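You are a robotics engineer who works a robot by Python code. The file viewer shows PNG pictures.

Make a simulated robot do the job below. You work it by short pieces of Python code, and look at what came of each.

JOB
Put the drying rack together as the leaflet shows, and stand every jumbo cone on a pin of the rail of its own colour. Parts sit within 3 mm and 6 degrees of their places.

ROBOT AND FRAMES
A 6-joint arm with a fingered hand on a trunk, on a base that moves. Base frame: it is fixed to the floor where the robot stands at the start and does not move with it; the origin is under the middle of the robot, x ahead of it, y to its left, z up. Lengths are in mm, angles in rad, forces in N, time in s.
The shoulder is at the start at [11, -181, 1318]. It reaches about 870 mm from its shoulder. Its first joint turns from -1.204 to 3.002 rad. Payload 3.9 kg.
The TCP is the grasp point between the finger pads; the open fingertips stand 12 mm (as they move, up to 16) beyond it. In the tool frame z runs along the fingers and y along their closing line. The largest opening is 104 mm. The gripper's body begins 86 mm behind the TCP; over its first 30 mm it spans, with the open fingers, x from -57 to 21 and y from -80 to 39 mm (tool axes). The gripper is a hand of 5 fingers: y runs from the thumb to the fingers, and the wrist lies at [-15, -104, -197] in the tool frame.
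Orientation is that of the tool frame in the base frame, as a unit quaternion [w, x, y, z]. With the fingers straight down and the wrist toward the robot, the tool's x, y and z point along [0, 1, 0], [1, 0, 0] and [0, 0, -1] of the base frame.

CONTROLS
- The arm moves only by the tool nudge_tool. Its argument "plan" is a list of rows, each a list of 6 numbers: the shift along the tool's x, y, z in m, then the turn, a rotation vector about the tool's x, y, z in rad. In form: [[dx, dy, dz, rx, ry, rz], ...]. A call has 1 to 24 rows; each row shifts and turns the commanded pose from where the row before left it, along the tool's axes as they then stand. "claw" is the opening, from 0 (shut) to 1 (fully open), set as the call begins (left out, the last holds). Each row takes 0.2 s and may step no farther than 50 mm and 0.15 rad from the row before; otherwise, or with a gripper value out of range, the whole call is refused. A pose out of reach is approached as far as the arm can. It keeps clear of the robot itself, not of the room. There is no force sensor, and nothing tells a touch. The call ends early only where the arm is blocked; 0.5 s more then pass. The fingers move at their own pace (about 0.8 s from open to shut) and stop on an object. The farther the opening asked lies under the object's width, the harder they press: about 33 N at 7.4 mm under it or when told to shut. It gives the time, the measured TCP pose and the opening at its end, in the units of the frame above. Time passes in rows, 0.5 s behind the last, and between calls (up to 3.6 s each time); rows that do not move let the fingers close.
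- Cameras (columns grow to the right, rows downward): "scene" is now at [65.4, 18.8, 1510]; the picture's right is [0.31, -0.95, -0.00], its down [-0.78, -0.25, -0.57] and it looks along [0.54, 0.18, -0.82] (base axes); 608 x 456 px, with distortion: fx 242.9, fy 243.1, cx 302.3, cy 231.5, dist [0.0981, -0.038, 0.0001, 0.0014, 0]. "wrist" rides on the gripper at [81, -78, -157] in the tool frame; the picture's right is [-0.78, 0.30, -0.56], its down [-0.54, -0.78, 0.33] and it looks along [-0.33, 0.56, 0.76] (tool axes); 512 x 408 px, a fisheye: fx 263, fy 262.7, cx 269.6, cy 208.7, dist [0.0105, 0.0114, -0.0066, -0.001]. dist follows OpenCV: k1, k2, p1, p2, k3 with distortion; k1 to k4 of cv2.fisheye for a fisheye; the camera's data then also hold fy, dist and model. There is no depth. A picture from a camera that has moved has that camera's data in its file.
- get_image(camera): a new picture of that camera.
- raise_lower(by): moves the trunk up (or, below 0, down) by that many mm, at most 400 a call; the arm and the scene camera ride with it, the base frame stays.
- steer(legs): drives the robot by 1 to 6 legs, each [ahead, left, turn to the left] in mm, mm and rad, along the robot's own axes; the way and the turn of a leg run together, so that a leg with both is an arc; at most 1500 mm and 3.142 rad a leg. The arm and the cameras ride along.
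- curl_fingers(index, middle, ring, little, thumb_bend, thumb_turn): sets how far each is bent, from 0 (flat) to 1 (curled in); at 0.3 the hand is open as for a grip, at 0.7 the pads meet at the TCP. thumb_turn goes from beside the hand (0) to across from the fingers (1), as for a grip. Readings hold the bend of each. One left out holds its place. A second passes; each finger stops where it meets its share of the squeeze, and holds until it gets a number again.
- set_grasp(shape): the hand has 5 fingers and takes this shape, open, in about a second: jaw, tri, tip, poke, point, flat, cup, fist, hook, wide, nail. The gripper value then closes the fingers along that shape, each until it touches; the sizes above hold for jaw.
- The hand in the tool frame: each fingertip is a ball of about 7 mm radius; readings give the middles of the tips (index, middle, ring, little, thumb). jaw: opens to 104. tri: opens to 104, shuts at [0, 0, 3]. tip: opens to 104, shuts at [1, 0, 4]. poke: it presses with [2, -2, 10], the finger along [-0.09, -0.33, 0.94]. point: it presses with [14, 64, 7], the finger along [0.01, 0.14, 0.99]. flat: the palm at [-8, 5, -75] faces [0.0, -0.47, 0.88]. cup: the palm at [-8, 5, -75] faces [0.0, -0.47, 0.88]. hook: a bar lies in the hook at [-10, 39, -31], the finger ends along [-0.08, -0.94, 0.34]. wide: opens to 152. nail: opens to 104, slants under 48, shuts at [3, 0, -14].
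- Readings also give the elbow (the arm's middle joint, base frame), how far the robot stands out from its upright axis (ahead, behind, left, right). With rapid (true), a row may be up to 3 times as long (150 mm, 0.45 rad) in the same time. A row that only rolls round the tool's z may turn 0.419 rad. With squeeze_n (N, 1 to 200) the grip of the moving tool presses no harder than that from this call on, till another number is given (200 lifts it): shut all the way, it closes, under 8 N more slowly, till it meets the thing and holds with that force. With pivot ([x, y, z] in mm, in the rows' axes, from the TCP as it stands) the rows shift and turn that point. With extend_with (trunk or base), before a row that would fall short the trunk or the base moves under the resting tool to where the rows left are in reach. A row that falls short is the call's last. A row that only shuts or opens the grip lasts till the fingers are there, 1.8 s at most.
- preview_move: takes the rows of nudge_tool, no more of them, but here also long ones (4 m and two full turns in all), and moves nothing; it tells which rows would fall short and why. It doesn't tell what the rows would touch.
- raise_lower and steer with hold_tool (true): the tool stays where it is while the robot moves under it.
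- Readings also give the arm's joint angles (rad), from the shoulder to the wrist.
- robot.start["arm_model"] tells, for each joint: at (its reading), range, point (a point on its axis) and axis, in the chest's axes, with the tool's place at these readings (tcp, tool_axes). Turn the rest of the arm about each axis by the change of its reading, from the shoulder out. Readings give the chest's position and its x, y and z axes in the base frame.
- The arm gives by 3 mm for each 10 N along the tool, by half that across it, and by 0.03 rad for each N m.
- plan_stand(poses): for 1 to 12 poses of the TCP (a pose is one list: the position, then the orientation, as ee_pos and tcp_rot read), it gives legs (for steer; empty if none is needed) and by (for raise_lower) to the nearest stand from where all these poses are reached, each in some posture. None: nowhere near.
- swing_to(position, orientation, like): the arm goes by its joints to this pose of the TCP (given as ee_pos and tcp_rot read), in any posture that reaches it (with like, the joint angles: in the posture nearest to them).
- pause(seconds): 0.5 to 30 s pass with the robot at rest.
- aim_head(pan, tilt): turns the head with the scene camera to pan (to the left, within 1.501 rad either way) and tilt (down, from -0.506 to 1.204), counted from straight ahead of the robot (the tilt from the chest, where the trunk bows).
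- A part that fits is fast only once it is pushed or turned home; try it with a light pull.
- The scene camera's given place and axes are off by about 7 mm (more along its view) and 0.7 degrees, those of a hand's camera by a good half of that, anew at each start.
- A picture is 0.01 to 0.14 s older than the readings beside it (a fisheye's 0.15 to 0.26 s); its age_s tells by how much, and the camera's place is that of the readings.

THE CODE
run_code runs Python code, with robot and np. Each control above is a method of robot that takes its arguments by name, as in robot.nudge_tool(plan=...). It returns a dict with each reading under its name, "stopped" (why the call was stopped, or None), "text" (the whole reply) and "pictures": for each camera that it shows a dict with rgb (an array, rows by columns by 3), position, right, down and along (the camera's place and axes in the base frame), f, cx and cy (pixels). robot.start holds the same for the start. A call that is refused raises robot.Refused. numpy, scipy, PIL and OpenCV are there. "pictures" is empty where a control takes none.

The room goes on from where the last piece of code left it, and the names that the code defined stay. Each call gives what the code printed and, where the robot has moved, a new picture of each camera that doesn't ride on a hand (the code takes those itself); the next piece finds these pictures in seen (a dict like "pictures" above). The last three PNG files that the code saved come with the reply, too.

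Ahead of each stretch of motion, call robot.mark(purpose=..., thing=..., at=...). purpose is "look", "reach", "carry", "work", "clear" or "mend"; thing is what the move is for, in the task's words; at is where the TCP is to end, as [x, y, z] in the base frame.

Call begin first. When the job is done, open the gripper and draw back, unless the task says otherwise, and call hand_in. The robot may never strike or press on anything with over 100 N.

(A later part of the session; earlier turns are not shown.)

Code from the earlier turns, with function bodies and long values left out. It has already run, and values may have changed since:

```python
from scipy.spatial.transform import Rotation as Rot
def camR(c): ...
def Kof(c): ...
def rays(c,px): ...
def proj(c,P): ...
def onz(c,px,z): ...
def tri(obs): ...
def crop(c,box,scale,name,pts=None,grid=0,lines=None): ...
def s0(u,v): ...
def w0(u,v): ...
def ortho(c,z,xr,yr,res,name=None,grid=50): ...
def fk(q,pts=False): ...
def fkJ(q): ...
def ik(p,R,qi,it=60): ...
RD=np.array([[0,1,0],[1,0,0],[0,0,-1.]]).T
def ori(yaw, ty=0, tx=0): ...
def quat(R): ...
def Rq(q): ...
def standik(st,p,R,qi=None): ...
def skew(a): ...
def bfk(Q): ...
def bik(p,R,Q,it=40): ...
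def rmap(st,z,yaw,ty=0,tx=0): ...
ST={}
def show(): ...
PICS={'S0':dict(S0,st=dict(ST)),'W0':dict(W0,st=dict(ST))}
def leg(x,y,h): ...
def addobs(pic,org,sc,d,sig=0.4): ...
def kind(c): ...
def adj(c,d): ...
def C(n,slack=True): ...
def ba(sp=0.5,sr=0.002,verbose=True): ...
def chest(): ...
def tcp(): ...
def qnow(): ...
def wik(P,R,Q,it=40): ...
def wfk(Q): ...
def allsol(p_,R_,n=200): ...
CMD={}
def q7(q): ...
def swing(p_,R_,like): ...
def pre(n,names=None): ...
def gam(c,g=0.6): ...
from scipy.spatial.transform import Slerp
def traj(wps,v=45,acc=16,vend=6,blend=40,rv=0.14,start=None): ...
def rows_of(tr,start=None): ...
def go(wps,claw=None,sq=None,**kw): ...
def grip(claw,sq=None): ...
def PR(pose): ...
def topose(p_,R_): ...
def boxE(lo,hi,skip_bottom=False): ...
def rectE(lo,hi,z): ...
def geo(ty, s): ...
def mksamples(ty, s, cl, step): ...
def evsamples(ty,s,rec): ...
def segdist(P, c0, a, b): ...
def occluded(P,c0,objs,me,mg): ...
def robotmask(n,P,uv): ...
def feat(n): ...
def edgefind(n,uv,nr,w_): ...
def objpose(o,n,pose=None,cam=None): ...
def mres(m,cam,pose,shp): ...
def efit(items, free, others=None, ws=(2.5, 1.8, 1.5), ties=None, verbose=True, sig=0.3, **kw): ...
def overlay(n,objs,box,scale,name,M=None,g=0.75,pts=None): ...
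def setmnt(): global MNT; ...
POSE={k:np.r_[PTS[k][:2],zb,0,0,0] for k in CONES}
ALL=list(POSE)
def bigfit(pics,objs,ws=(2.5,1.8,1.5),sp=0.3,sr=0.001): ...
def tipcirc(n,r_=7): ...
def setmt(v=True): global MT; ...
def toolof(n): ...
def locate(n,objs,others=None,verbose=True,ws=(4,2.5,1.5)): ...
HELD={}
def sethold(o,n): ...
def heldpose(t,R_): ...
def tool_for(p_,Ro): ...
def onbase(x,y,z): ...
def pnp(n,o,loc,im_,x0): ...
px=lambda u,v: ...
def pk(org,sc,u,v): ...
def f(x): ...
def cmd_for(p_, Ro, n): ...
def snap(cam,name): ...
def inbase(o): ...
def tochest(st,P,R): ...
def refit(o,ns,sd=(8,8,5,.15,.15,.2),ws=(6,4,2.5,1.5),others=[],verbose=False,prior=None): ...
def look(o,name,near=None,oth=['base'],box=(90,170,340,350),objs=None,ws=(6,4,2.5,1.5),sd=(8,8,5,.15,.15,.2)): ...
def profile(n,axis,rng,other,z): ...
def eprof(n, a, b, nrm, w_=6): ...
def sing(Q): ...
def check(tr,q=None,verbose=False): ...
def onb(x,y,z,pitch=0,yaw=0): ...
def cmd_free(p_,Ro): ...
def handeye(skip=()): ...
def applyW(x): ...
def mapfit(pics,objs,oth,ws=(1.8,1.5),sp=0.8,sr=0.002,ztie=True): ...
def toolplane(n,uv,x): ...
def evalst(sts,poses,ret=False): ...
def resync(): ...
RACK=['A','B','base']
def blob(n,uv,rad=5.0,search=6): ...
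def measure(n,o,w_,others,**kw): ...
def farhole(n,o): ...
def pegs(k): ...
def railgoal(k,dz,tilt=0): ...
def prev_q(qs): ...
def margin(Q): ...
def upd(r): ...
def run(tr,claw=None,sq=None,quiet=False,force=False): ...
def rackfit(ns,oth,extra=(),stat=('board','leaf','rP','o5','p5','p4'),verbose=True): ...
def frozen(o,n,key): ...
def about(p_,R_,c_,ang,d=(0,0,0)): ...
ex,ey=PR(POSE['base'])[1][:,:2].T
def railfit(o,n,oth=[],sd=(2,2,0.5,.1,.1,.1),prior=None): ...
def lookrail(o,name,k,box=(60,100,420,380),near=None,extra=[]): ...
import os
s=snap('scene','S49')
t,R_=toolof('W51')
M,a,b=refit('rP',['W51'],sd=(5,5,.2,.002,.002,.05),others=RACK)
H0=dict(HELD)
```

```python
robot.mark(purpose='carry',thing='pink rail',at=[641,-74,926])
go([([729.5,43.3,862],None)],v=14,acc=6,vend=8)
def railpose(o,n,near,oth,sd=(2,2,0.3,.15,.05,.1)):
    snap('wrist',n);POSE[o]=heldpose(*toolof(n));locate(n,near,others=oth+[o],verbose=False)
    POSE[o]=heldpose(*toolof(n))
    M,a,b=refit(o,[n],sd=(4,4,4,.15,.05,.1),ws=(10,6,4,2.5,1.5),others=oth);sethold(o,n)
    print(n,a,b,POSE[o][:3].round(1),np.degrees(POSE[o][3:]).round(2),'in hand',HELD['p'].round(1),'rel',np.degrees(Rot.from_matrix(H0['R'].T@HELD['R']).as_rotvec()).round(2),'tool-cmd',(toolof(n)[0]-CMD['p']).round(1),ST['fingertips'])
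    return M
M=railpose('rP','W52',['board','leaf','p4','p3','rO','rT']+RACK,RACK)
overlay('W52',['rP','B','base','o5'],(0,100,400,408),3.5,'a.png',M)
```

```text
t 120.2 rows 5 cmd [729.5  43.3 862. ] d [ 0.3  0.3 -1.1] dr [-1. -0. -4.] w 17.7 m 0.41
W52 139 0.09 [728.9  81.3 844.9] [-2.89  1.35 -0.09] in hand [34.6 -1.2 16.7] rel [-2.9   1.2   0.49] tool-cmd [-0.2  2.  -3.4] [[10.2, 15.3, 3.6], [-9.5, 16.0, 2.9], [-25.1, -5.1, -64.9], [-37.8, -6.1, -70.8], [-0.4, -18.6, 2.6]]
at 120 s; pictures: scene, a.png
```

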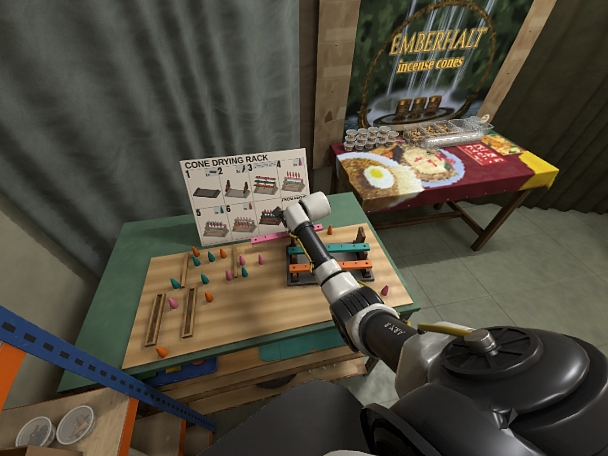

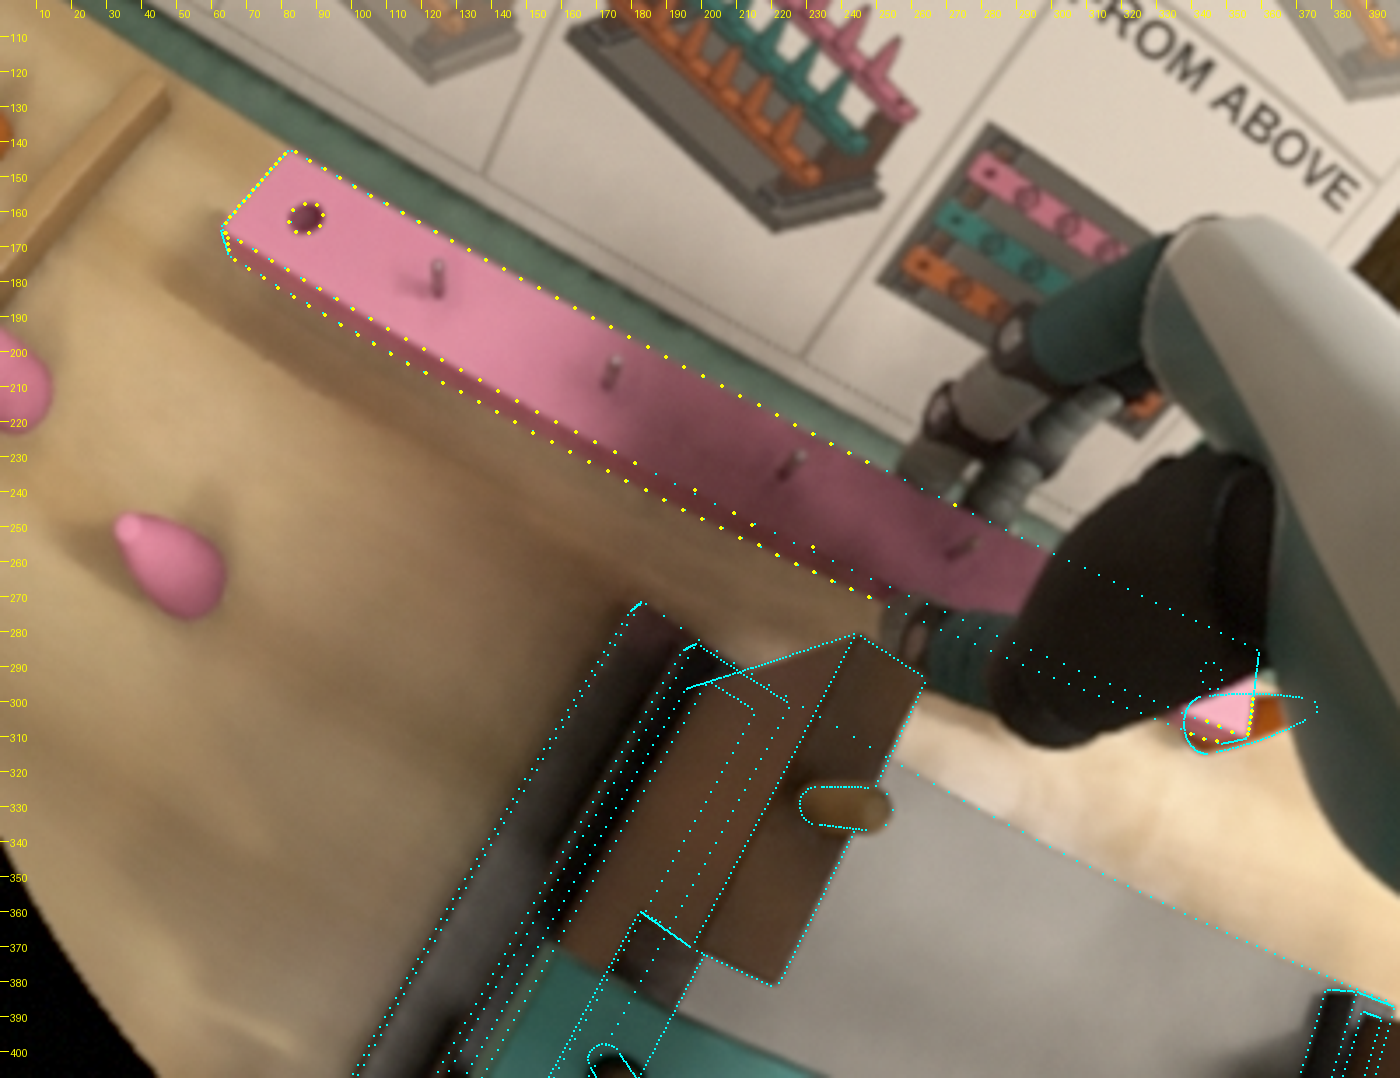

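```python
def farhole(n,o): pass
pg,Rg=railgoal(2,16,tilt=-0.5)
pc,Rc=cmd_for(pg,Rg,'W52');print(pc.round(1),np.degrees(Rot.from_matrix(RD.T@Rc).as_rotvec()).round(1))
Rm=Slerp([0,1],Rot.from_matrix([CMD['R'],Rc]))(0.3).as_matrix()
tr=traj([([727,40,968],Rm),(pc+[0,0,8],Rc),(pc,Rc)],v=32,acc=8,vend=4,blend=35)
print(check(tr))
for p_,R_ in tr:
    h=heldpose(p_+[0,2,-3],R_);t,Ro=PR(h);print(p_.round(),(t+Ro@[0,130,0]).round(),(t+Ro@[0,-130,0]).round())
```

```text
peg span 228.9 [ 629.4 -151.5  929.5] [663.9  74.8 929. ]
[641.5 -76.5 960.8] [-1.9  7.3  9.7]
{'margin': 0.43, 'err': 0.0, 'step': 0.11, 'elbowz': 1035, 'sing': 64, 'q': array([ 0.08,  0.75,  1.87,  0.44, -1.27,  0.76])}
[729.  43. 870.] [729. 211. 847.] [729. -49. 859.]
[729.  43. 885.] [730. 210. 862.] [728. -49. 874.]
[728.  42. 908.] [731. 210. 885.] [726. -50. 897.]
[728.  41. 938.] [732. 209. 916.] [724. -51. 927.]
[722.  33. 960.] [729. 201. 938.] [717. -59. 948.]
[709.  15. 968.] [719. 183. 948.] [702. -76. 956.]
[691.  -9. 968.] [705. 158. 949.] [ 682. -101.  956.]
[673. -34. 969.] [691. 133. 950.] [ 662. -125.  956.]
[657. -55. 969.] [678. 112. 952.] [ 645. -146.  955.]
[646. -71. 969.] [670.  96. 952.] [ 632. -161.  955.]
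[642. -76. 965.] [666.  90. 948.] [ 628. -167.  951.]
[642. -76. 961.] [666.  90. 945.] [ 628. -167.  947.]
at 120 s; pictures: none, as the robot has not moved
```

```python
run(tr)
M=railpose('rP','W53',['board','leaf','p5','o5','p4','rO','rT']+RACK,RACK+['rO','rT'])
def railrep(o,k):
    t,R_=PR(POSE[o]);Rb=PR(POSE['base'])[1]
    print('tilt',np.degrees(Rot.from_matrix(Rb.T@R_).as_rotvec()).round(2))
    for sg,pg,nm in zip((-1,1),pegs(k),('right','left')):print('  ',nm,'hole bottom - peg top',((t+R_@[0,sg*114.8,0]-pg)@Rb).round(1))
railrep('rP',2)
overlay('W53',['rP','B','A'],(20,100,420,408),3.5,'a.png',M)
```

```text
t 123.4 rows 12 cmd [641.5 -76.5 960.8] d [ 0.3 -0.1  2.3] dr [-4.  1.  1.] w 17.7 m 0.43
W53 142 0.11 [646.1 -37.9 949.7] [ 0.04 -0.44 -6.74] in hand [35.3 -2.3 16.3] rel [-2.16  0.86  2.13] tool-cmd [0.4 1.7 0.6] [[9.4, 15.4, 3.9], [-9.5, 16.0, 2.9], [-25.1, -5.1, -64.9], [-37.8, -6.1, -70.8], [-0.4, -18.6, 2.6]]
tilt [ 0.1  -0.43  1.85]
   right hole bottom - peg top [ 3.3  0.1 19.9]
   left hole bottom - peg top [-4.5  0.6 20.8]
at 123 s; pictures: scene, a.png
```

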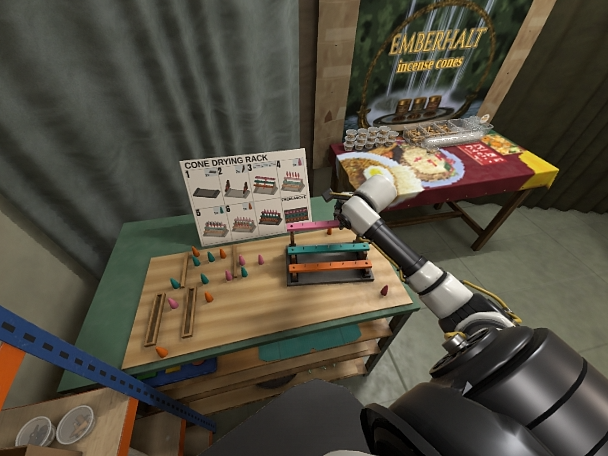

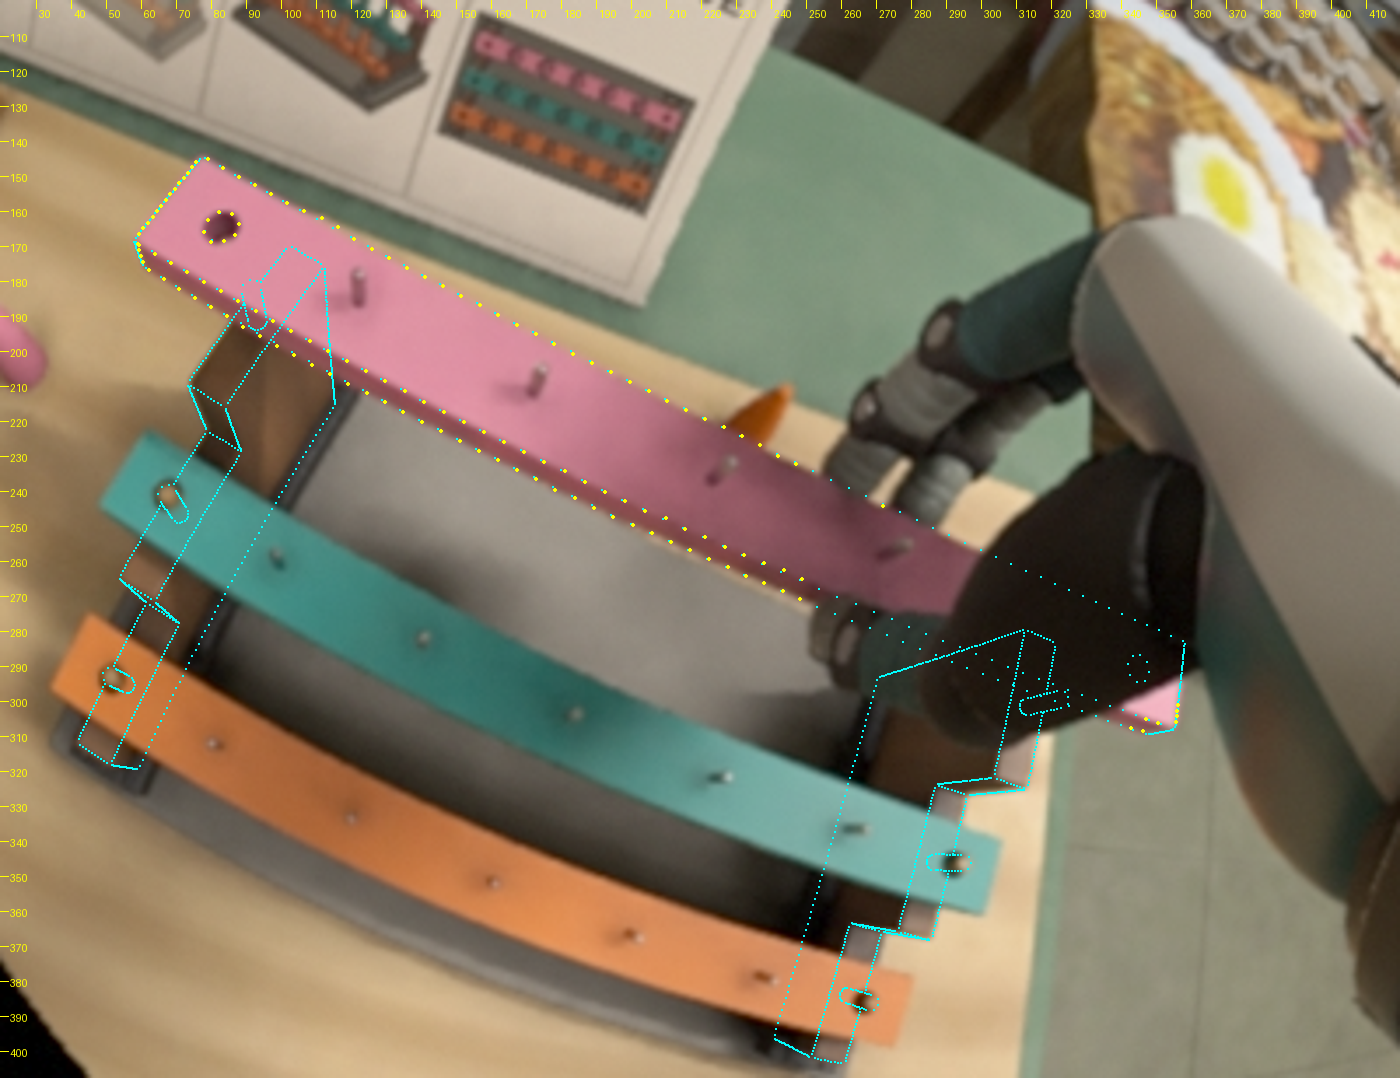

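```python
pg,Rg=railgoal(2,3.5,tilt=-0.5)
pc,Rc=cmd_for(pg,Rg,'W53');print(pc.round(1))
go([(pc,Rc)],v=6,acc=5,vend=3)
M=railpose('rP','W54',['board','leaf','p5','o5','p4','rO','rT']+RACK,RACK+['rO','rT'])
railrep('rP',2)
overlay('W54',['rP','B','A'],(20,100,420,408),3.5,'a.png',M)
```

```text
peg span 228.9 [ 629.4 -151.5  929.5] [663.9  74.8 929. ]
[641.  -76.7 944.3]
t 124.6 rows 4 cmd [641.  -76.7 944.3] d [0.2 0.9 0.1] dr [ 1. -2. -2.] w 17.7 m 0.65
W54 149 0.11 [648.5 -38.3 933.5] [ -0.13   0.55 -10.93] in hand [35.3 -0.5 16.2] rel [-2.16  1.6  -0.33] tool-cmd [0.5 2.  1.1] [[8.2, 14.4, 3.0], [-7.9, 16.8, 2.8], [-24.7, -4.1, -65.9], [-37.8, -6.1, -70.8], [0.1, -18.7, 2.8]]
tilt [-0.22  0.52 -2.35]
   right hole bottom - peg top [-2.7  0.   4.4]
   left hole bottom - peg top [6.4 0.5 4. ]
at 125 s; pictures: scene, a.png
```

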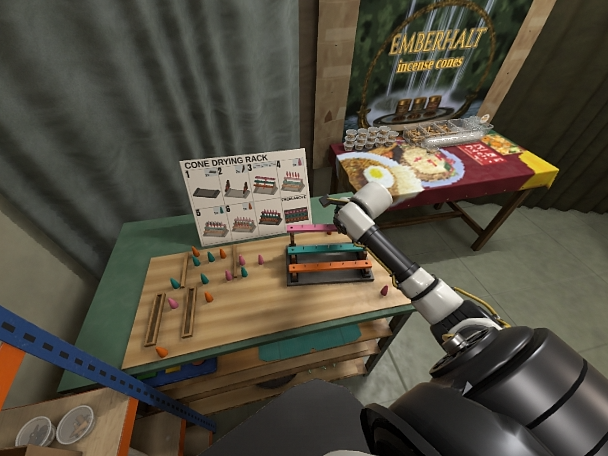

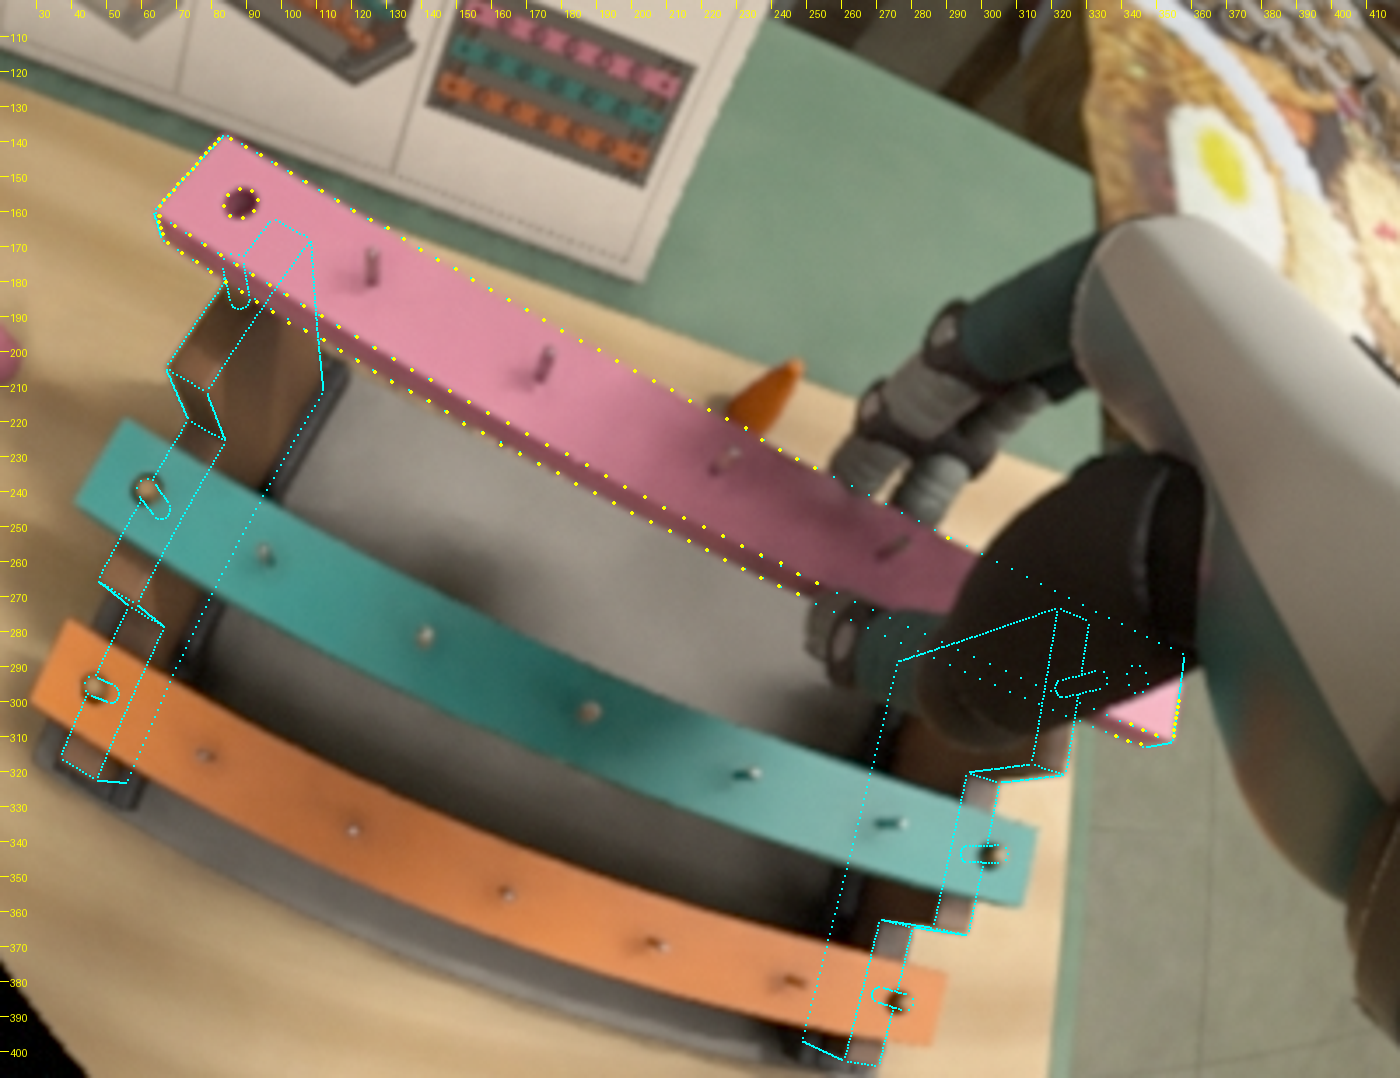

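```python
for i in range(4):
    M=railpose('rP','W55_%d'%i,['board','leaf','p5','o5','p4','rO','rT']+RACK,RACK+['rO','rT']);railrep('rP',2);print(C('W55_%d'%i)['st']['time'])
```

```text
W55_0 148 0.12 [648.5 -38.3 933.5] [ -0.12   0.58 -10.92] in hand [35.3 -0.5 16.3] rel [-2.16  1.65 -0.33] tool-cmd [0.5 2.  1.1] [[8.2, 14.4, 3.0], [-7.9, 16.8, 2.8], [-24.7, -4.1, -65.9], [-37.8, -6.1, -70.8], [0.1, -18.7, 2.8]]
tilt [-0.21  0.55 -2.33]
   right hole bottom - peg top [-2.7  0.   4.4]
   left hole bottom - peg top [6.3 0.5 4.1]
124.6
W55_1 149 0.14 [648.5 -38.3 933.5] [ -0.1    0.62 -10.92] in hand [35.3 -0.5 16.3] rel [-2.14  1.7  -0.33] tool-cmd [0.5 2.  1.1] [[8.2, 14.4, 3.0], [-7.9, 16.8, 2.8], [-24.7, -4.1, -65.9], [-37.8, -6.1, -70.8], [0.1, -18.7, 2.8]]
tilt [-0.2   0.6  -2.34]
   right hole bottom - peg top [-2.7  0.   4.4]
   left hole bottom - peg top [6.3 0.5 4.1]
124.6
W55_2 148 0.11 [648.5 -38.3 933.5] [ -0.12   0.56 -10.91] in hand [35.3 -0.5 16.3] rel [-2.14  1.64 -0.32] tool-cmd [0.5 2.  1.1] [[8.2, 14.4, 3.0], [-7.9, 16.8, 2.8], [-24.7, -4.1, -65.9], [-37.8, -6.1, -70.8], [0.1, -18.7, 2.8]]
tilt [-0.21  0.54 -2.33]
   right hole bottom - peg top [-2.7  0.   4.4]
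   left hole bottom - peg top [6.3 0.5 4. ]
124.6
W55_3 148 0.13 [648.5 -38.3 933.5] [ -0.12   0.58 -10.93] in hand [35.3 -0.5 16.3] rel [-2.16  1.64 -0.34] tool-cmd [0.5 2.  1.1] [[8.2, 14.4, 3.0], [-7.9, 16.8, 2.8], [-24.7, -4.1, -65.9], [-37.8, -6.1, -70.8], [0.1, -18.7, 2.8]]
tilt [-0.21  0.55 -2.34]
   right hole bottom - peg top [-2.7  0.   4.4]
   left hole bottom - peg top [6.4 0.5 4.1]
124.6
at 125 s; pictures: none, as the robot has not moved
```

```python
for i in range(2):
    upd(robot.pause(seconds=0.5))
    M=railpose('rP','W56_%d'%i,['board','leaf','p5','o5','p4','rO','rT']+RACK,RACK+['rO','rT']);railrep('rP',2);print(C('W56_%d'%i)['st']['time'])
```

```text
W56_0 147 0.1 [648.3 -37.9 931.9] [ -0.02   0.05 -10.72] in hand [35.2 -0.9 16.1] rel [-1.92  1.13  0.32] tool-cmd [ 0.5  2.5 -0.6] [[8.2, 14.4, 3.0], [-7.9, 16.8, 2.8], [-24.7, -4.1, -65.9], [-37.8, -6.1, -70.8], [0.1, -18.7, 2.8]]
tilt [-0.03  0.04 -2.13]
   right hole bottom - peg top [-2.6  0.4  2.4]
   left hole bottom - peg top [5.7 0.9 2.8]
125.1
W56_1 145 0.11 [648.3 -37.9 931.9] [ -0.03   0.05 -10.67] in hand [35.2 -1.  16.1] rel [-1.94  1.14  0.35] tool-cmd [ 0.6  2.5 -0.6] [[8.2, 14.4, 3.0], [-7.9, 16.8, 2.8], [-24.7, -4.1, -65.9], [-37.8, -6.1, -70.8], [0.1, -18.7, 2.8]]
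tilt [-0.04  0.05 -2.08]
   right hole bottom - peg top [-2.5  0.4  2.5]
   left hole bottom - peg top [5.6 0.9 2.8]
125.6
at 126 s; pictures: scene
```

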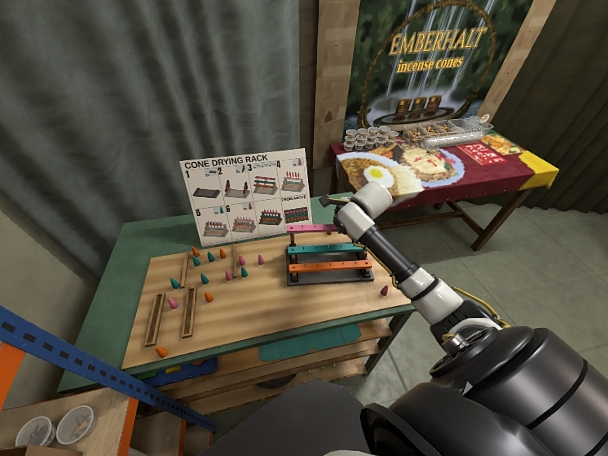

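```python
pg,Rg=railgoal(2,2.0,tilt=-0.3)
pc,Rc=cmd_for(pg,Rg,'W56_1');print(pc.round(1))
tr=traj([(pc,Rc)],v=3,acc=3,vend=2,rv=0.012);run(tr+[tr[-1]]*2)
M=railpose('rP','W57',['board','leaf','p5','o5','p4','rO','rT']+RACK,RACK+['rO','rT'])
railrep('rP',2)
overlay('W57',['rP','B','A'],(20,100,420,408),3.5,'a.png',M)
```

```text
peg span 228.9 [ 629.4 -151.5  929.5] [663.9  74.8 929. ]
[640.6 -77.2 943.9]
t 126.9 rows 6 cmd [640.6 -77.2 943.9] d [1.  1.8 0.2] dr [-0.  2. -1.] w 16.9 m 0.67
W57 146 0.08 [646.9 -38.1 930.5] [-0.79  0.35 -8.3 ] in hand [35.4 -1.1 16.5] rel [-2.32  1.12  0.59] tool-cmd [ 1.   2.6 -1. ] [[8.3, 14.8, 5.2], [-7.7, 16.2, 4.3], [-24.7, -4.1, -65.9], [-37.8, -6.1, -70.8], [0.1, -18.7, 2.8]]
tilt [-0.83  0.23  0.29]
   right hole bottom - peg top [ 0.9 -0.   2.6]
   left hole bottom - peg top [-0.5  0.6 -0.2]
at 127 s; pictures: scene, a.png
```

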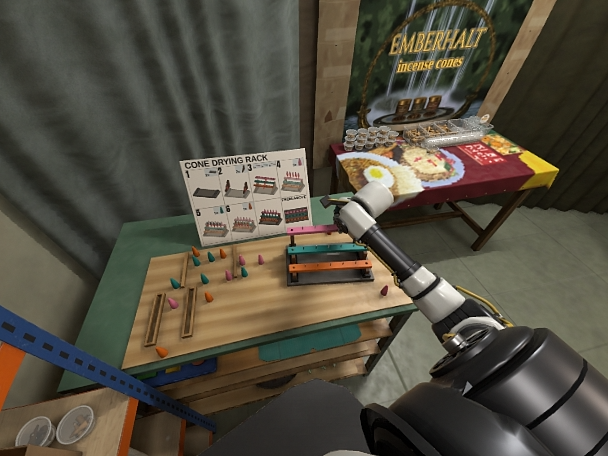

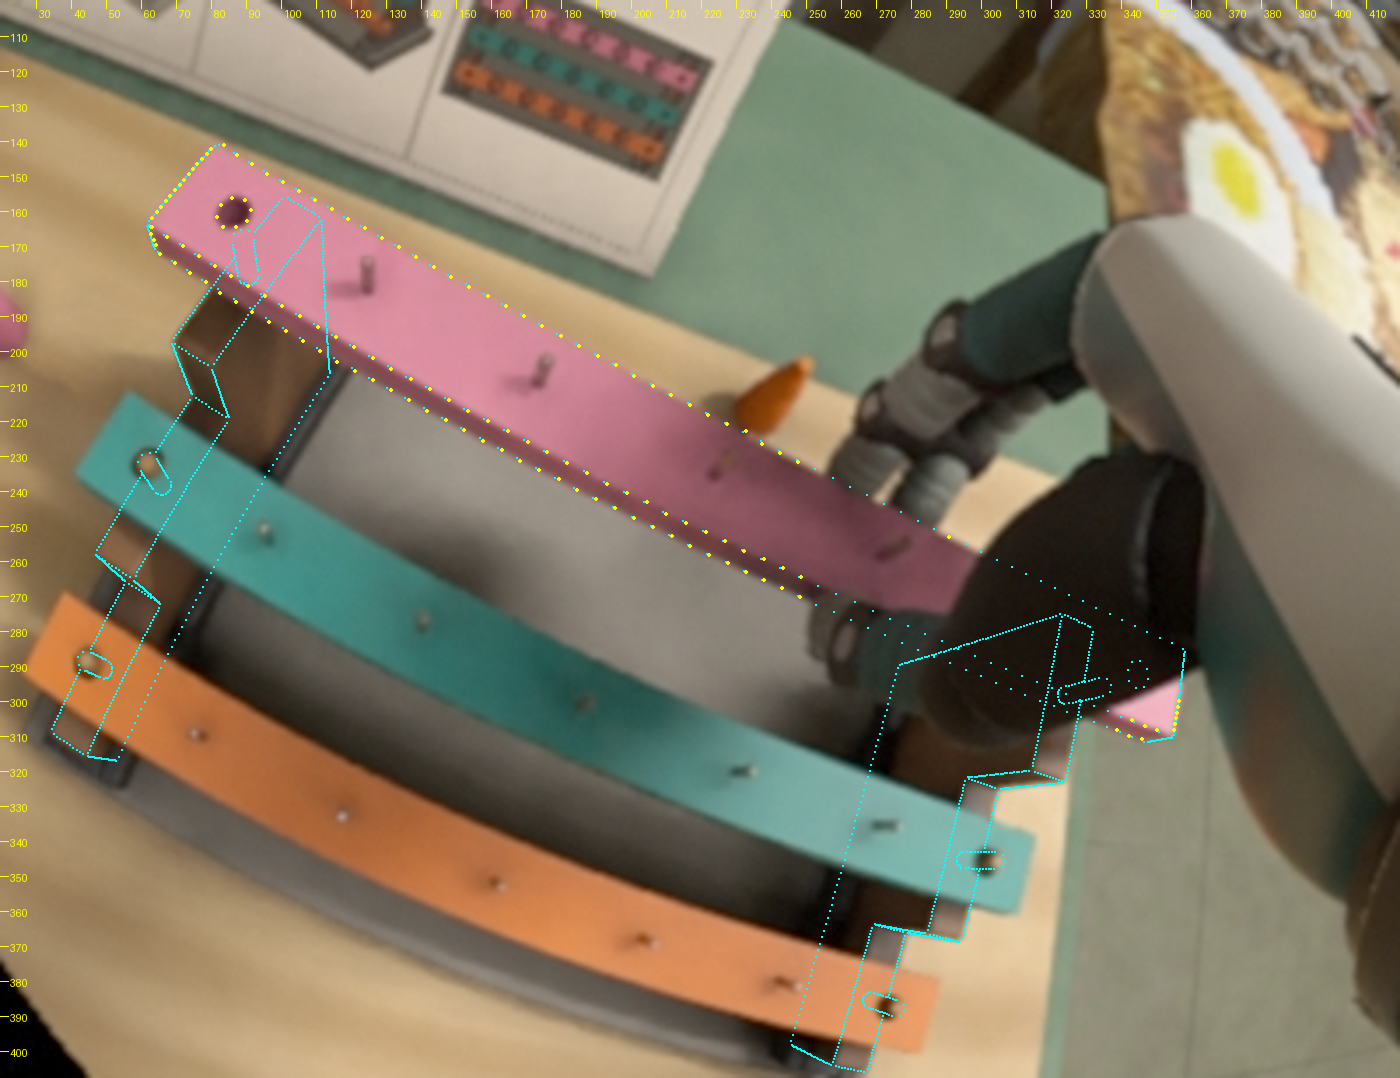

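```python
p0=CMD['p'].copy();R0=CMD['R'].copy()
tr=[(p0+[-0.2,-0.2,-1.5],R0),(p0+[-0.4,-0.3,-3.5],R0),(p0+[-0.4,-0.3,-6],R0),(p0+[-0.4,-0.3,-9],R0)]
run(tr+[tr[-1]])
M=railpose('rP','W58',['board','leaf','p5','o5','p4','rO','rT']+RACK,RACK+['rO','rT'])
railrep('rP',2)
overlay('W58',['rP','B','A'],(20,100,420,408),3.5,'a.png',M)
```

```text
t 128.2 rows 5 cmd [640.2 -77.5 934.9] d [1.2 1.  0.4] dr [-2.  4. -4.] w 16.8 m 0.69
W58 144 0.1 [646.  -39.6 922.4] [-1.95  1.54 -8.09] in hand [34.7 -1.2 17.3] rel [-3.54  2.13  0.93] tool-cmd [0.6 1.9 0.9] [[8.3, 14.8, 5.2], [-7.7, 16.2, 4.3], [-24.7, -4.1, -65.9], [-37.8, -6.1, -70.8], [0.1, -18.7, 2.8]]
tilt [-2.15  1.24  0.5 ]
   right hole bottom - peg top [ 0.7 -1.7 -2.8]
   left hole bottom - peg top [ -1.7  -1.1 -10.9]
at 128 s; pictures: scene, a.png
```

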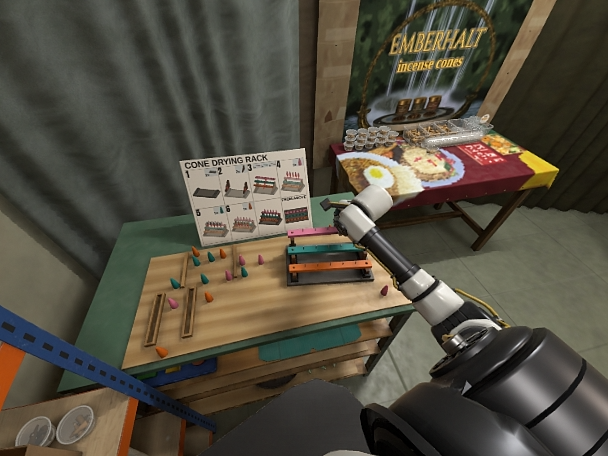

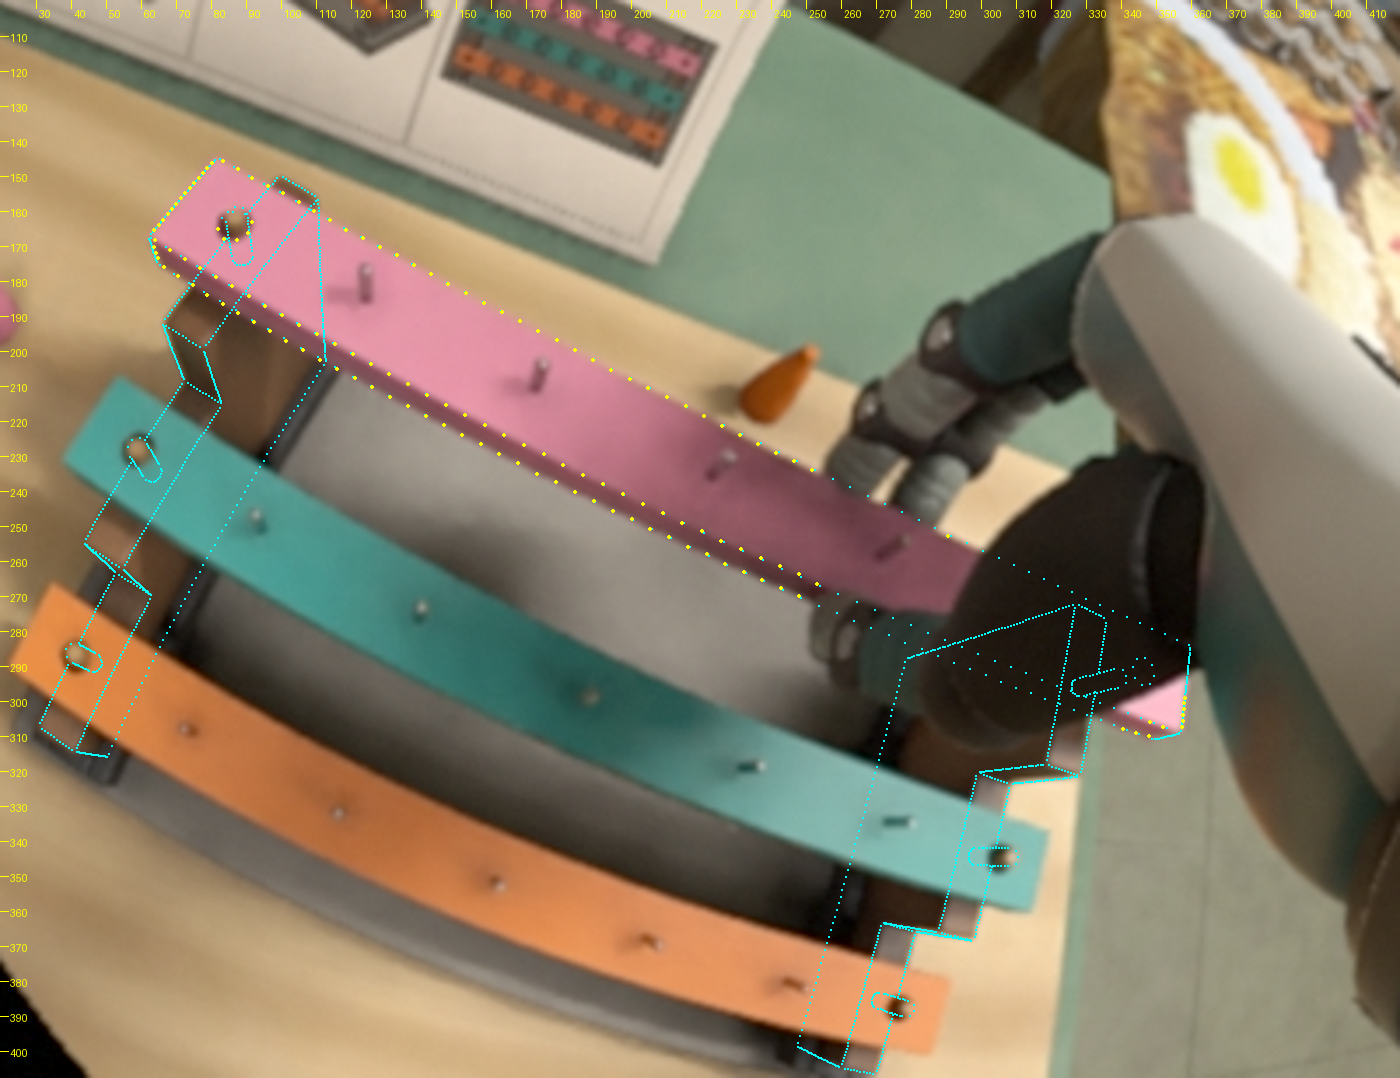

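```python
p0=CMD['p'].copy();R0=CMD['R'].copy()
E=lambda a,b,c:ex*a+ey*b+np.array([0,0,c])
tr=[(p0+E(-0.4,1.5,-0.5),R0),(p0+E(-0.6,2.2,-2),R0),(p0+E(-0.2,1.6,-3.5),R0),(p0+E(-0.2,1.2,-5),R0)]
run(tr+[tr[-1]])
M=railpose('rP','W59',['board','leaf','p5','o5','p4','rO','rT']+RACK,RACK+['rO','rT'])
railrep('rP',2)
overlay('W59',['rP','B','A'],(20,100,420,408),3.5,'a.png',M)
```

```text
t 129.2 rows 5 cmd [640.2 -76.3 929.9] d [0.5 0.8 0. ] dr [-1. -1. -1.] w 17.3 m 0.7
W59 144 0.11 [645.7 -37.1 918.3] [-0.91  1.54 -8.58] in hand [35.7 -0.9 16.7] rel [-2.73  2.27  0.35] tool-cmd [0.  2.2 1. ] [[8.3, 14.8, 5.2], [-7.7, 16.2, 4.3], [-24.7, -4.1, -65.9], [-37.8, -6.1, -70.8], [0.1, -18.7, 2.8]]
tilt [-1.13  1.39  0.01]
   right hole bottom - peg top [-0.9  0.7 -9. ]
   left hole bottom - peg top [ -1.3   1.4 -13. ]
at 129 s; pictures: scene, a.png
```

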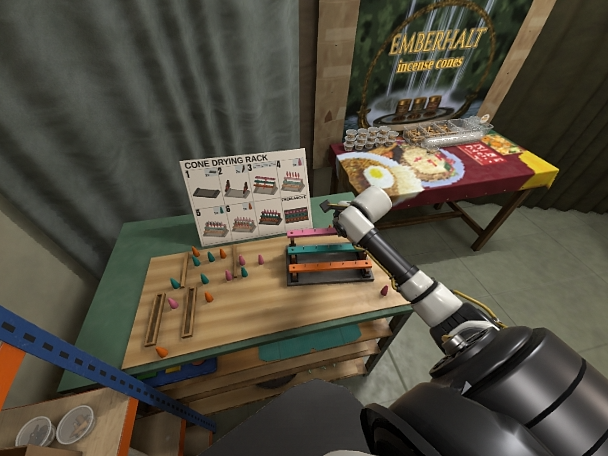

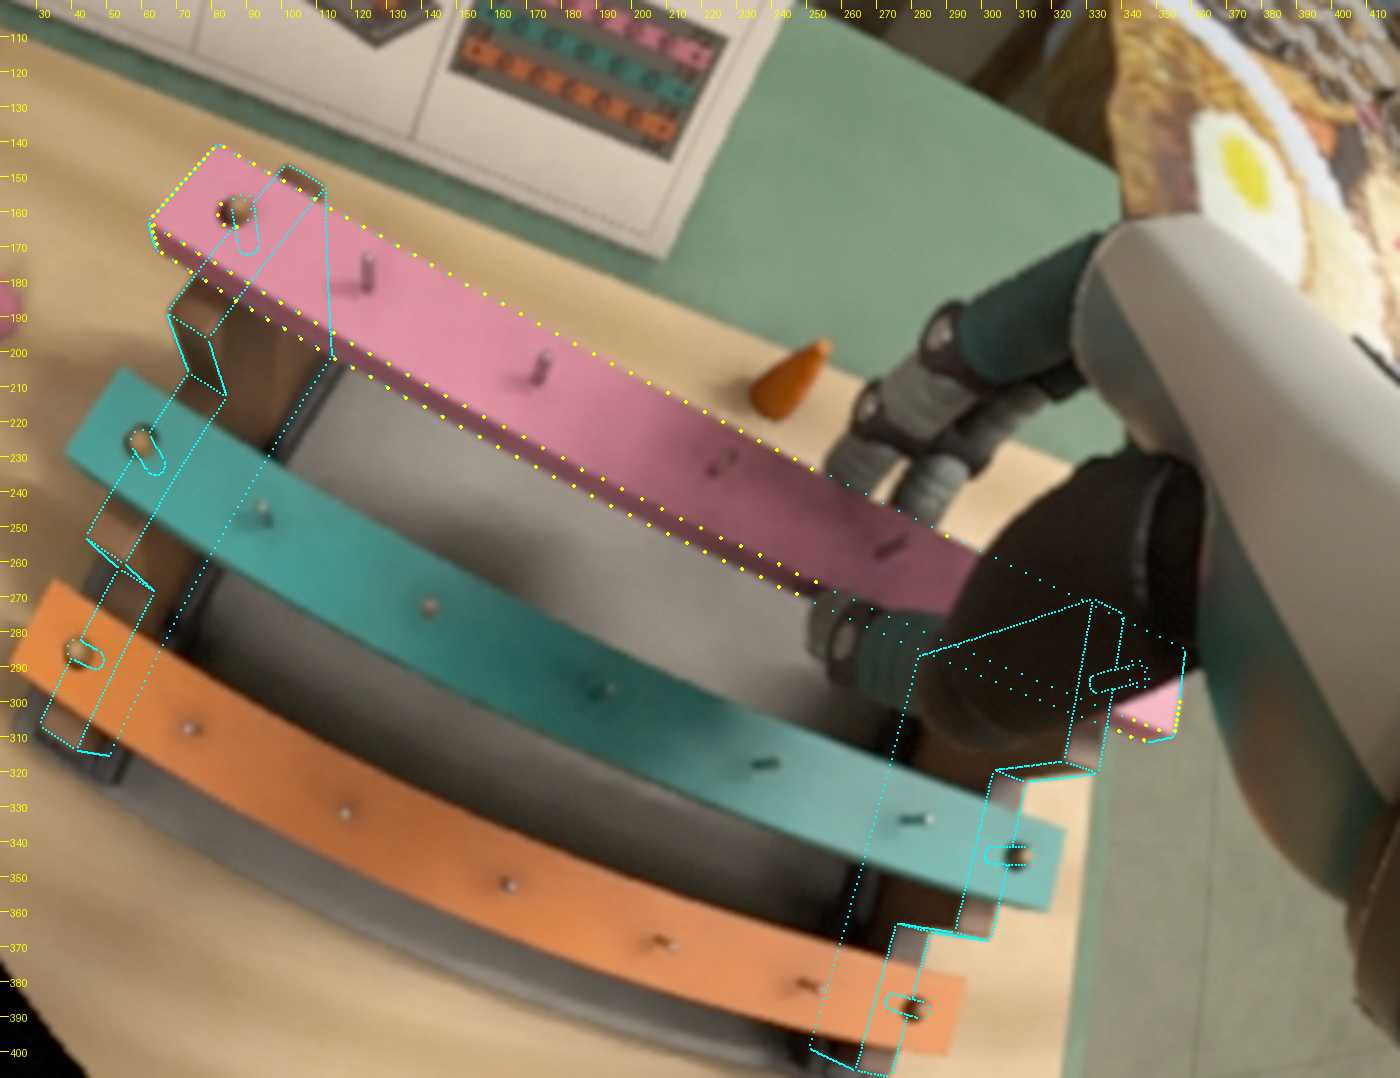

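```python
robot.mark(purpose='work',thing='pink rail',at=[640,-77,923])
p0=CMD['p'].copy();R0=CMD['R'].copy()
tr=[(p0+E(0.3,-0.3,-2),R0),(p0+E(0.6,-0.6,-4.5),R0),(p0+E(0.7,-0.7,-6.5),R0)]
run(tr+[tr[-1]])
M=railpose('rP','W60',['board','leaf','p5','o5','p4','rO','rT']+RACK,RACK+['rO','rT'])
railrep('rP',2)
overlay('W60',['rP','B','A'],(20,100,420,408),3.5,'a.png',M)
```

```text
t 130.2 rows 4 cmd [640.8 -77.1 923.4] d [0.6 1.3 4. ] dr [-2. -2. -1.] w 17.9 m 0.7
W60 142 0.1 [646.1 -37.7 915.3] [ 0.01  1.13 -8.37] in hand [36.1 -1.2 15.4] rel [-1.66  2.29  0.57] tool-cmd [0.  2.2 3.1] [[8.3, 14.8, 5.2], [-8.1, 15.8, 2.2], [-24.7, -4.1, -65.9], [-37.8, -6.1, -70.8], [0.1, -18.7, 2.8]]
tilt [-0.15  1.12  0.22]
   right hole bottom - peg top [ -0.1   0.2 -14. ]
   left hole bottom - peg top [ -1.3   0.9 -14. ]
at 130 s; pictures: scene, a.png
```

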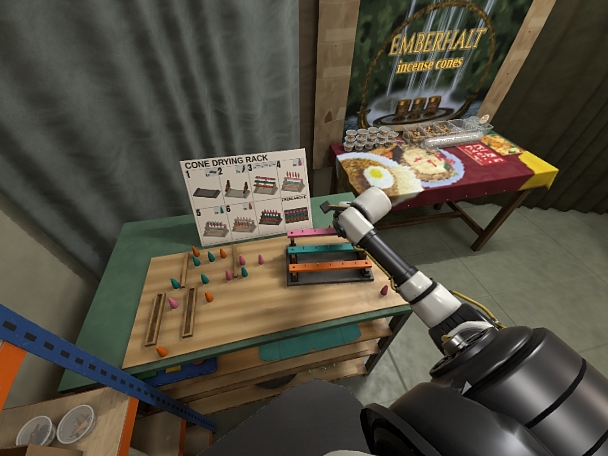

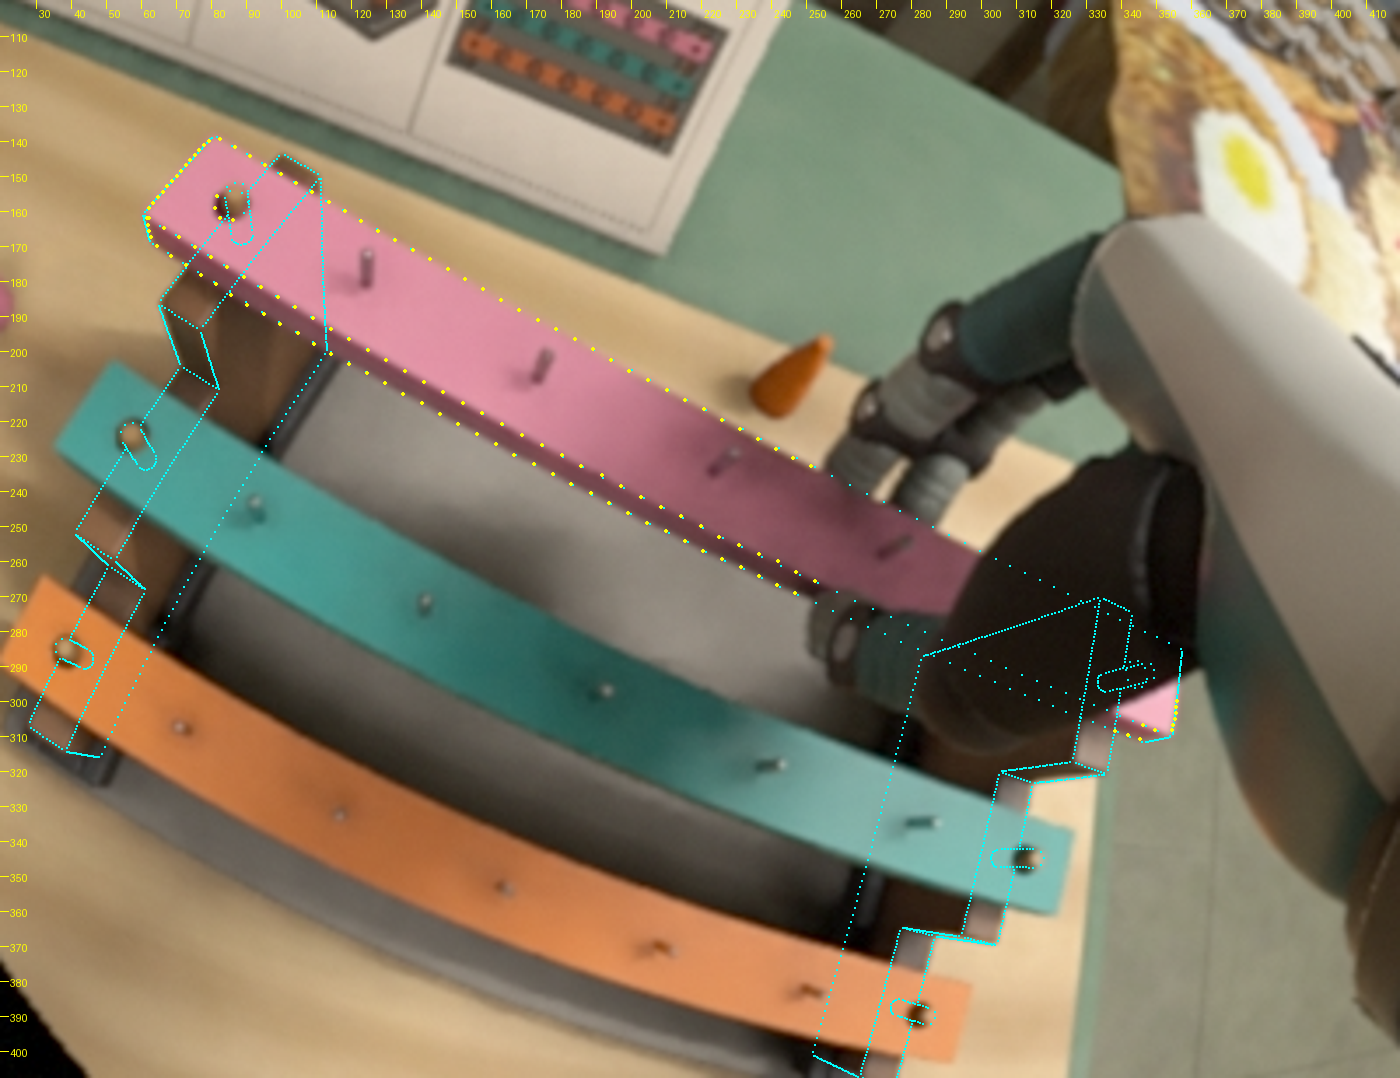

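```python
c=gam(C('W51'),0.5);crop(c,(230,150,400,330),7,'a.png',grid=10,lines=tipcirc('W51'))
c=gam(C('W49'),0.5);crop(c,(230,150,400,330),7,'b.png',grid=10,lines=tipcirc('W49'))
print([ (n,C(n)['st']['grip_width']) for n in PICS if n.startswith('W')])
print(MT[0],robot.start['arm_model'])
```

```text
[('W0', 103.7), ('W1', 103.7), ('W2', 102.1), ('W3', 43.6), ('W4', 43.6), ('W5', 7.3), ('W6', 3.4), ('W7', 3.4), ('W8', 3.4), ('W9', 5.2), ('W10', 6.2), ('W11', 6.2), ('W12', 6.2), ('W13', 6.7), ('W14', 6.7), ('W15', 6.5), ('W16', 7.1), ('W17', 7.8), ('W18', 6.2), ('W19', 41.7), ('W20', 41.7), ('W21', 7.5), ('W22', 5.7), ('W23', 6.5), ('W24', 7.4), ('W25', 7.3), ('W26', 7.4), ('W27', 5.5), ('W28', 5.6), ('W29', 41.8), ('W30', 41.8), ('W31', 33.6), ('W32', 16.0), ('W33', 16.0), ('W34', 15.8), ('W35', 16.1), ('W36', 16.1), ('W37', 15.3), ('W38', 15.2), ('W39', 15.4), ('W40', 39.3), ('W41', 39.2), ('W42', 19.9), ('W43', 14.7), ('W44', 14.7), ('W45', 14.7), ('W46', 14.7), ('W47', 35.4), ('W48', 34.8), ('W49', 34.8), ('W50', 34.8), ('W51', 18.2), ('W52', 17.7), ('W53', 17.7), ('W54', 17.7), ('W55_0', 17.7), ('W55_1', 17.7), ('W55_2', 17.7), ('W55_3', 17.7), ('W56_0', 17.7), ('W56_1', 17.7), ('W57', 16.9), ('W58', 16.8), ('W59', 17.3), ('W60', 17.9)]
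[  83.822  -79.307 -157.728] {'at': [-0.62518, 2.20365, 0.0, 2.51275, 0.33702, -0.79325, 1.98217], 'range': [[-1.15192, 2.96706], [-0.40143, 2.56563], [0.0, 0.0], [0.03491, 2.51327], [-2.86234, 2.86234], [-2.00713, 2.00713], [-3.00197, 3.00197]], 'point': [[39.5, -107.4, 1.4], [39.5, -177.1, 1.6], [73.8, -257.0, 49.5], [178.2, -443.5, 143.8], [223.0, -394.7, 66.9], [308.7, -235.9, -50.2], [342.0, -236.1, -94.0]], 'axis': [[0.0, -1.0, 0.0032], [-0.8111, 0.0019, 0.5849], [0.0, 0.0, 0.0], [0.4717, 0.5935, 0.6521], [0.1974, 0.6498, -0.7341], [0.7293, 0.4031, 0.5528], [0.6053, -0.0035, -0.796]], 'slides': [False, False, False, False, False, False, False], 'tcp': [414.0, -221.8, -247.1], 'tool_axes': [[-0.0007, 1.0, -0.0049], [1.0, 0.0008, 0.0044], [0.0044, -0.0049, -1.0]]}
at 130 s; pictures: a.png, b.png
```

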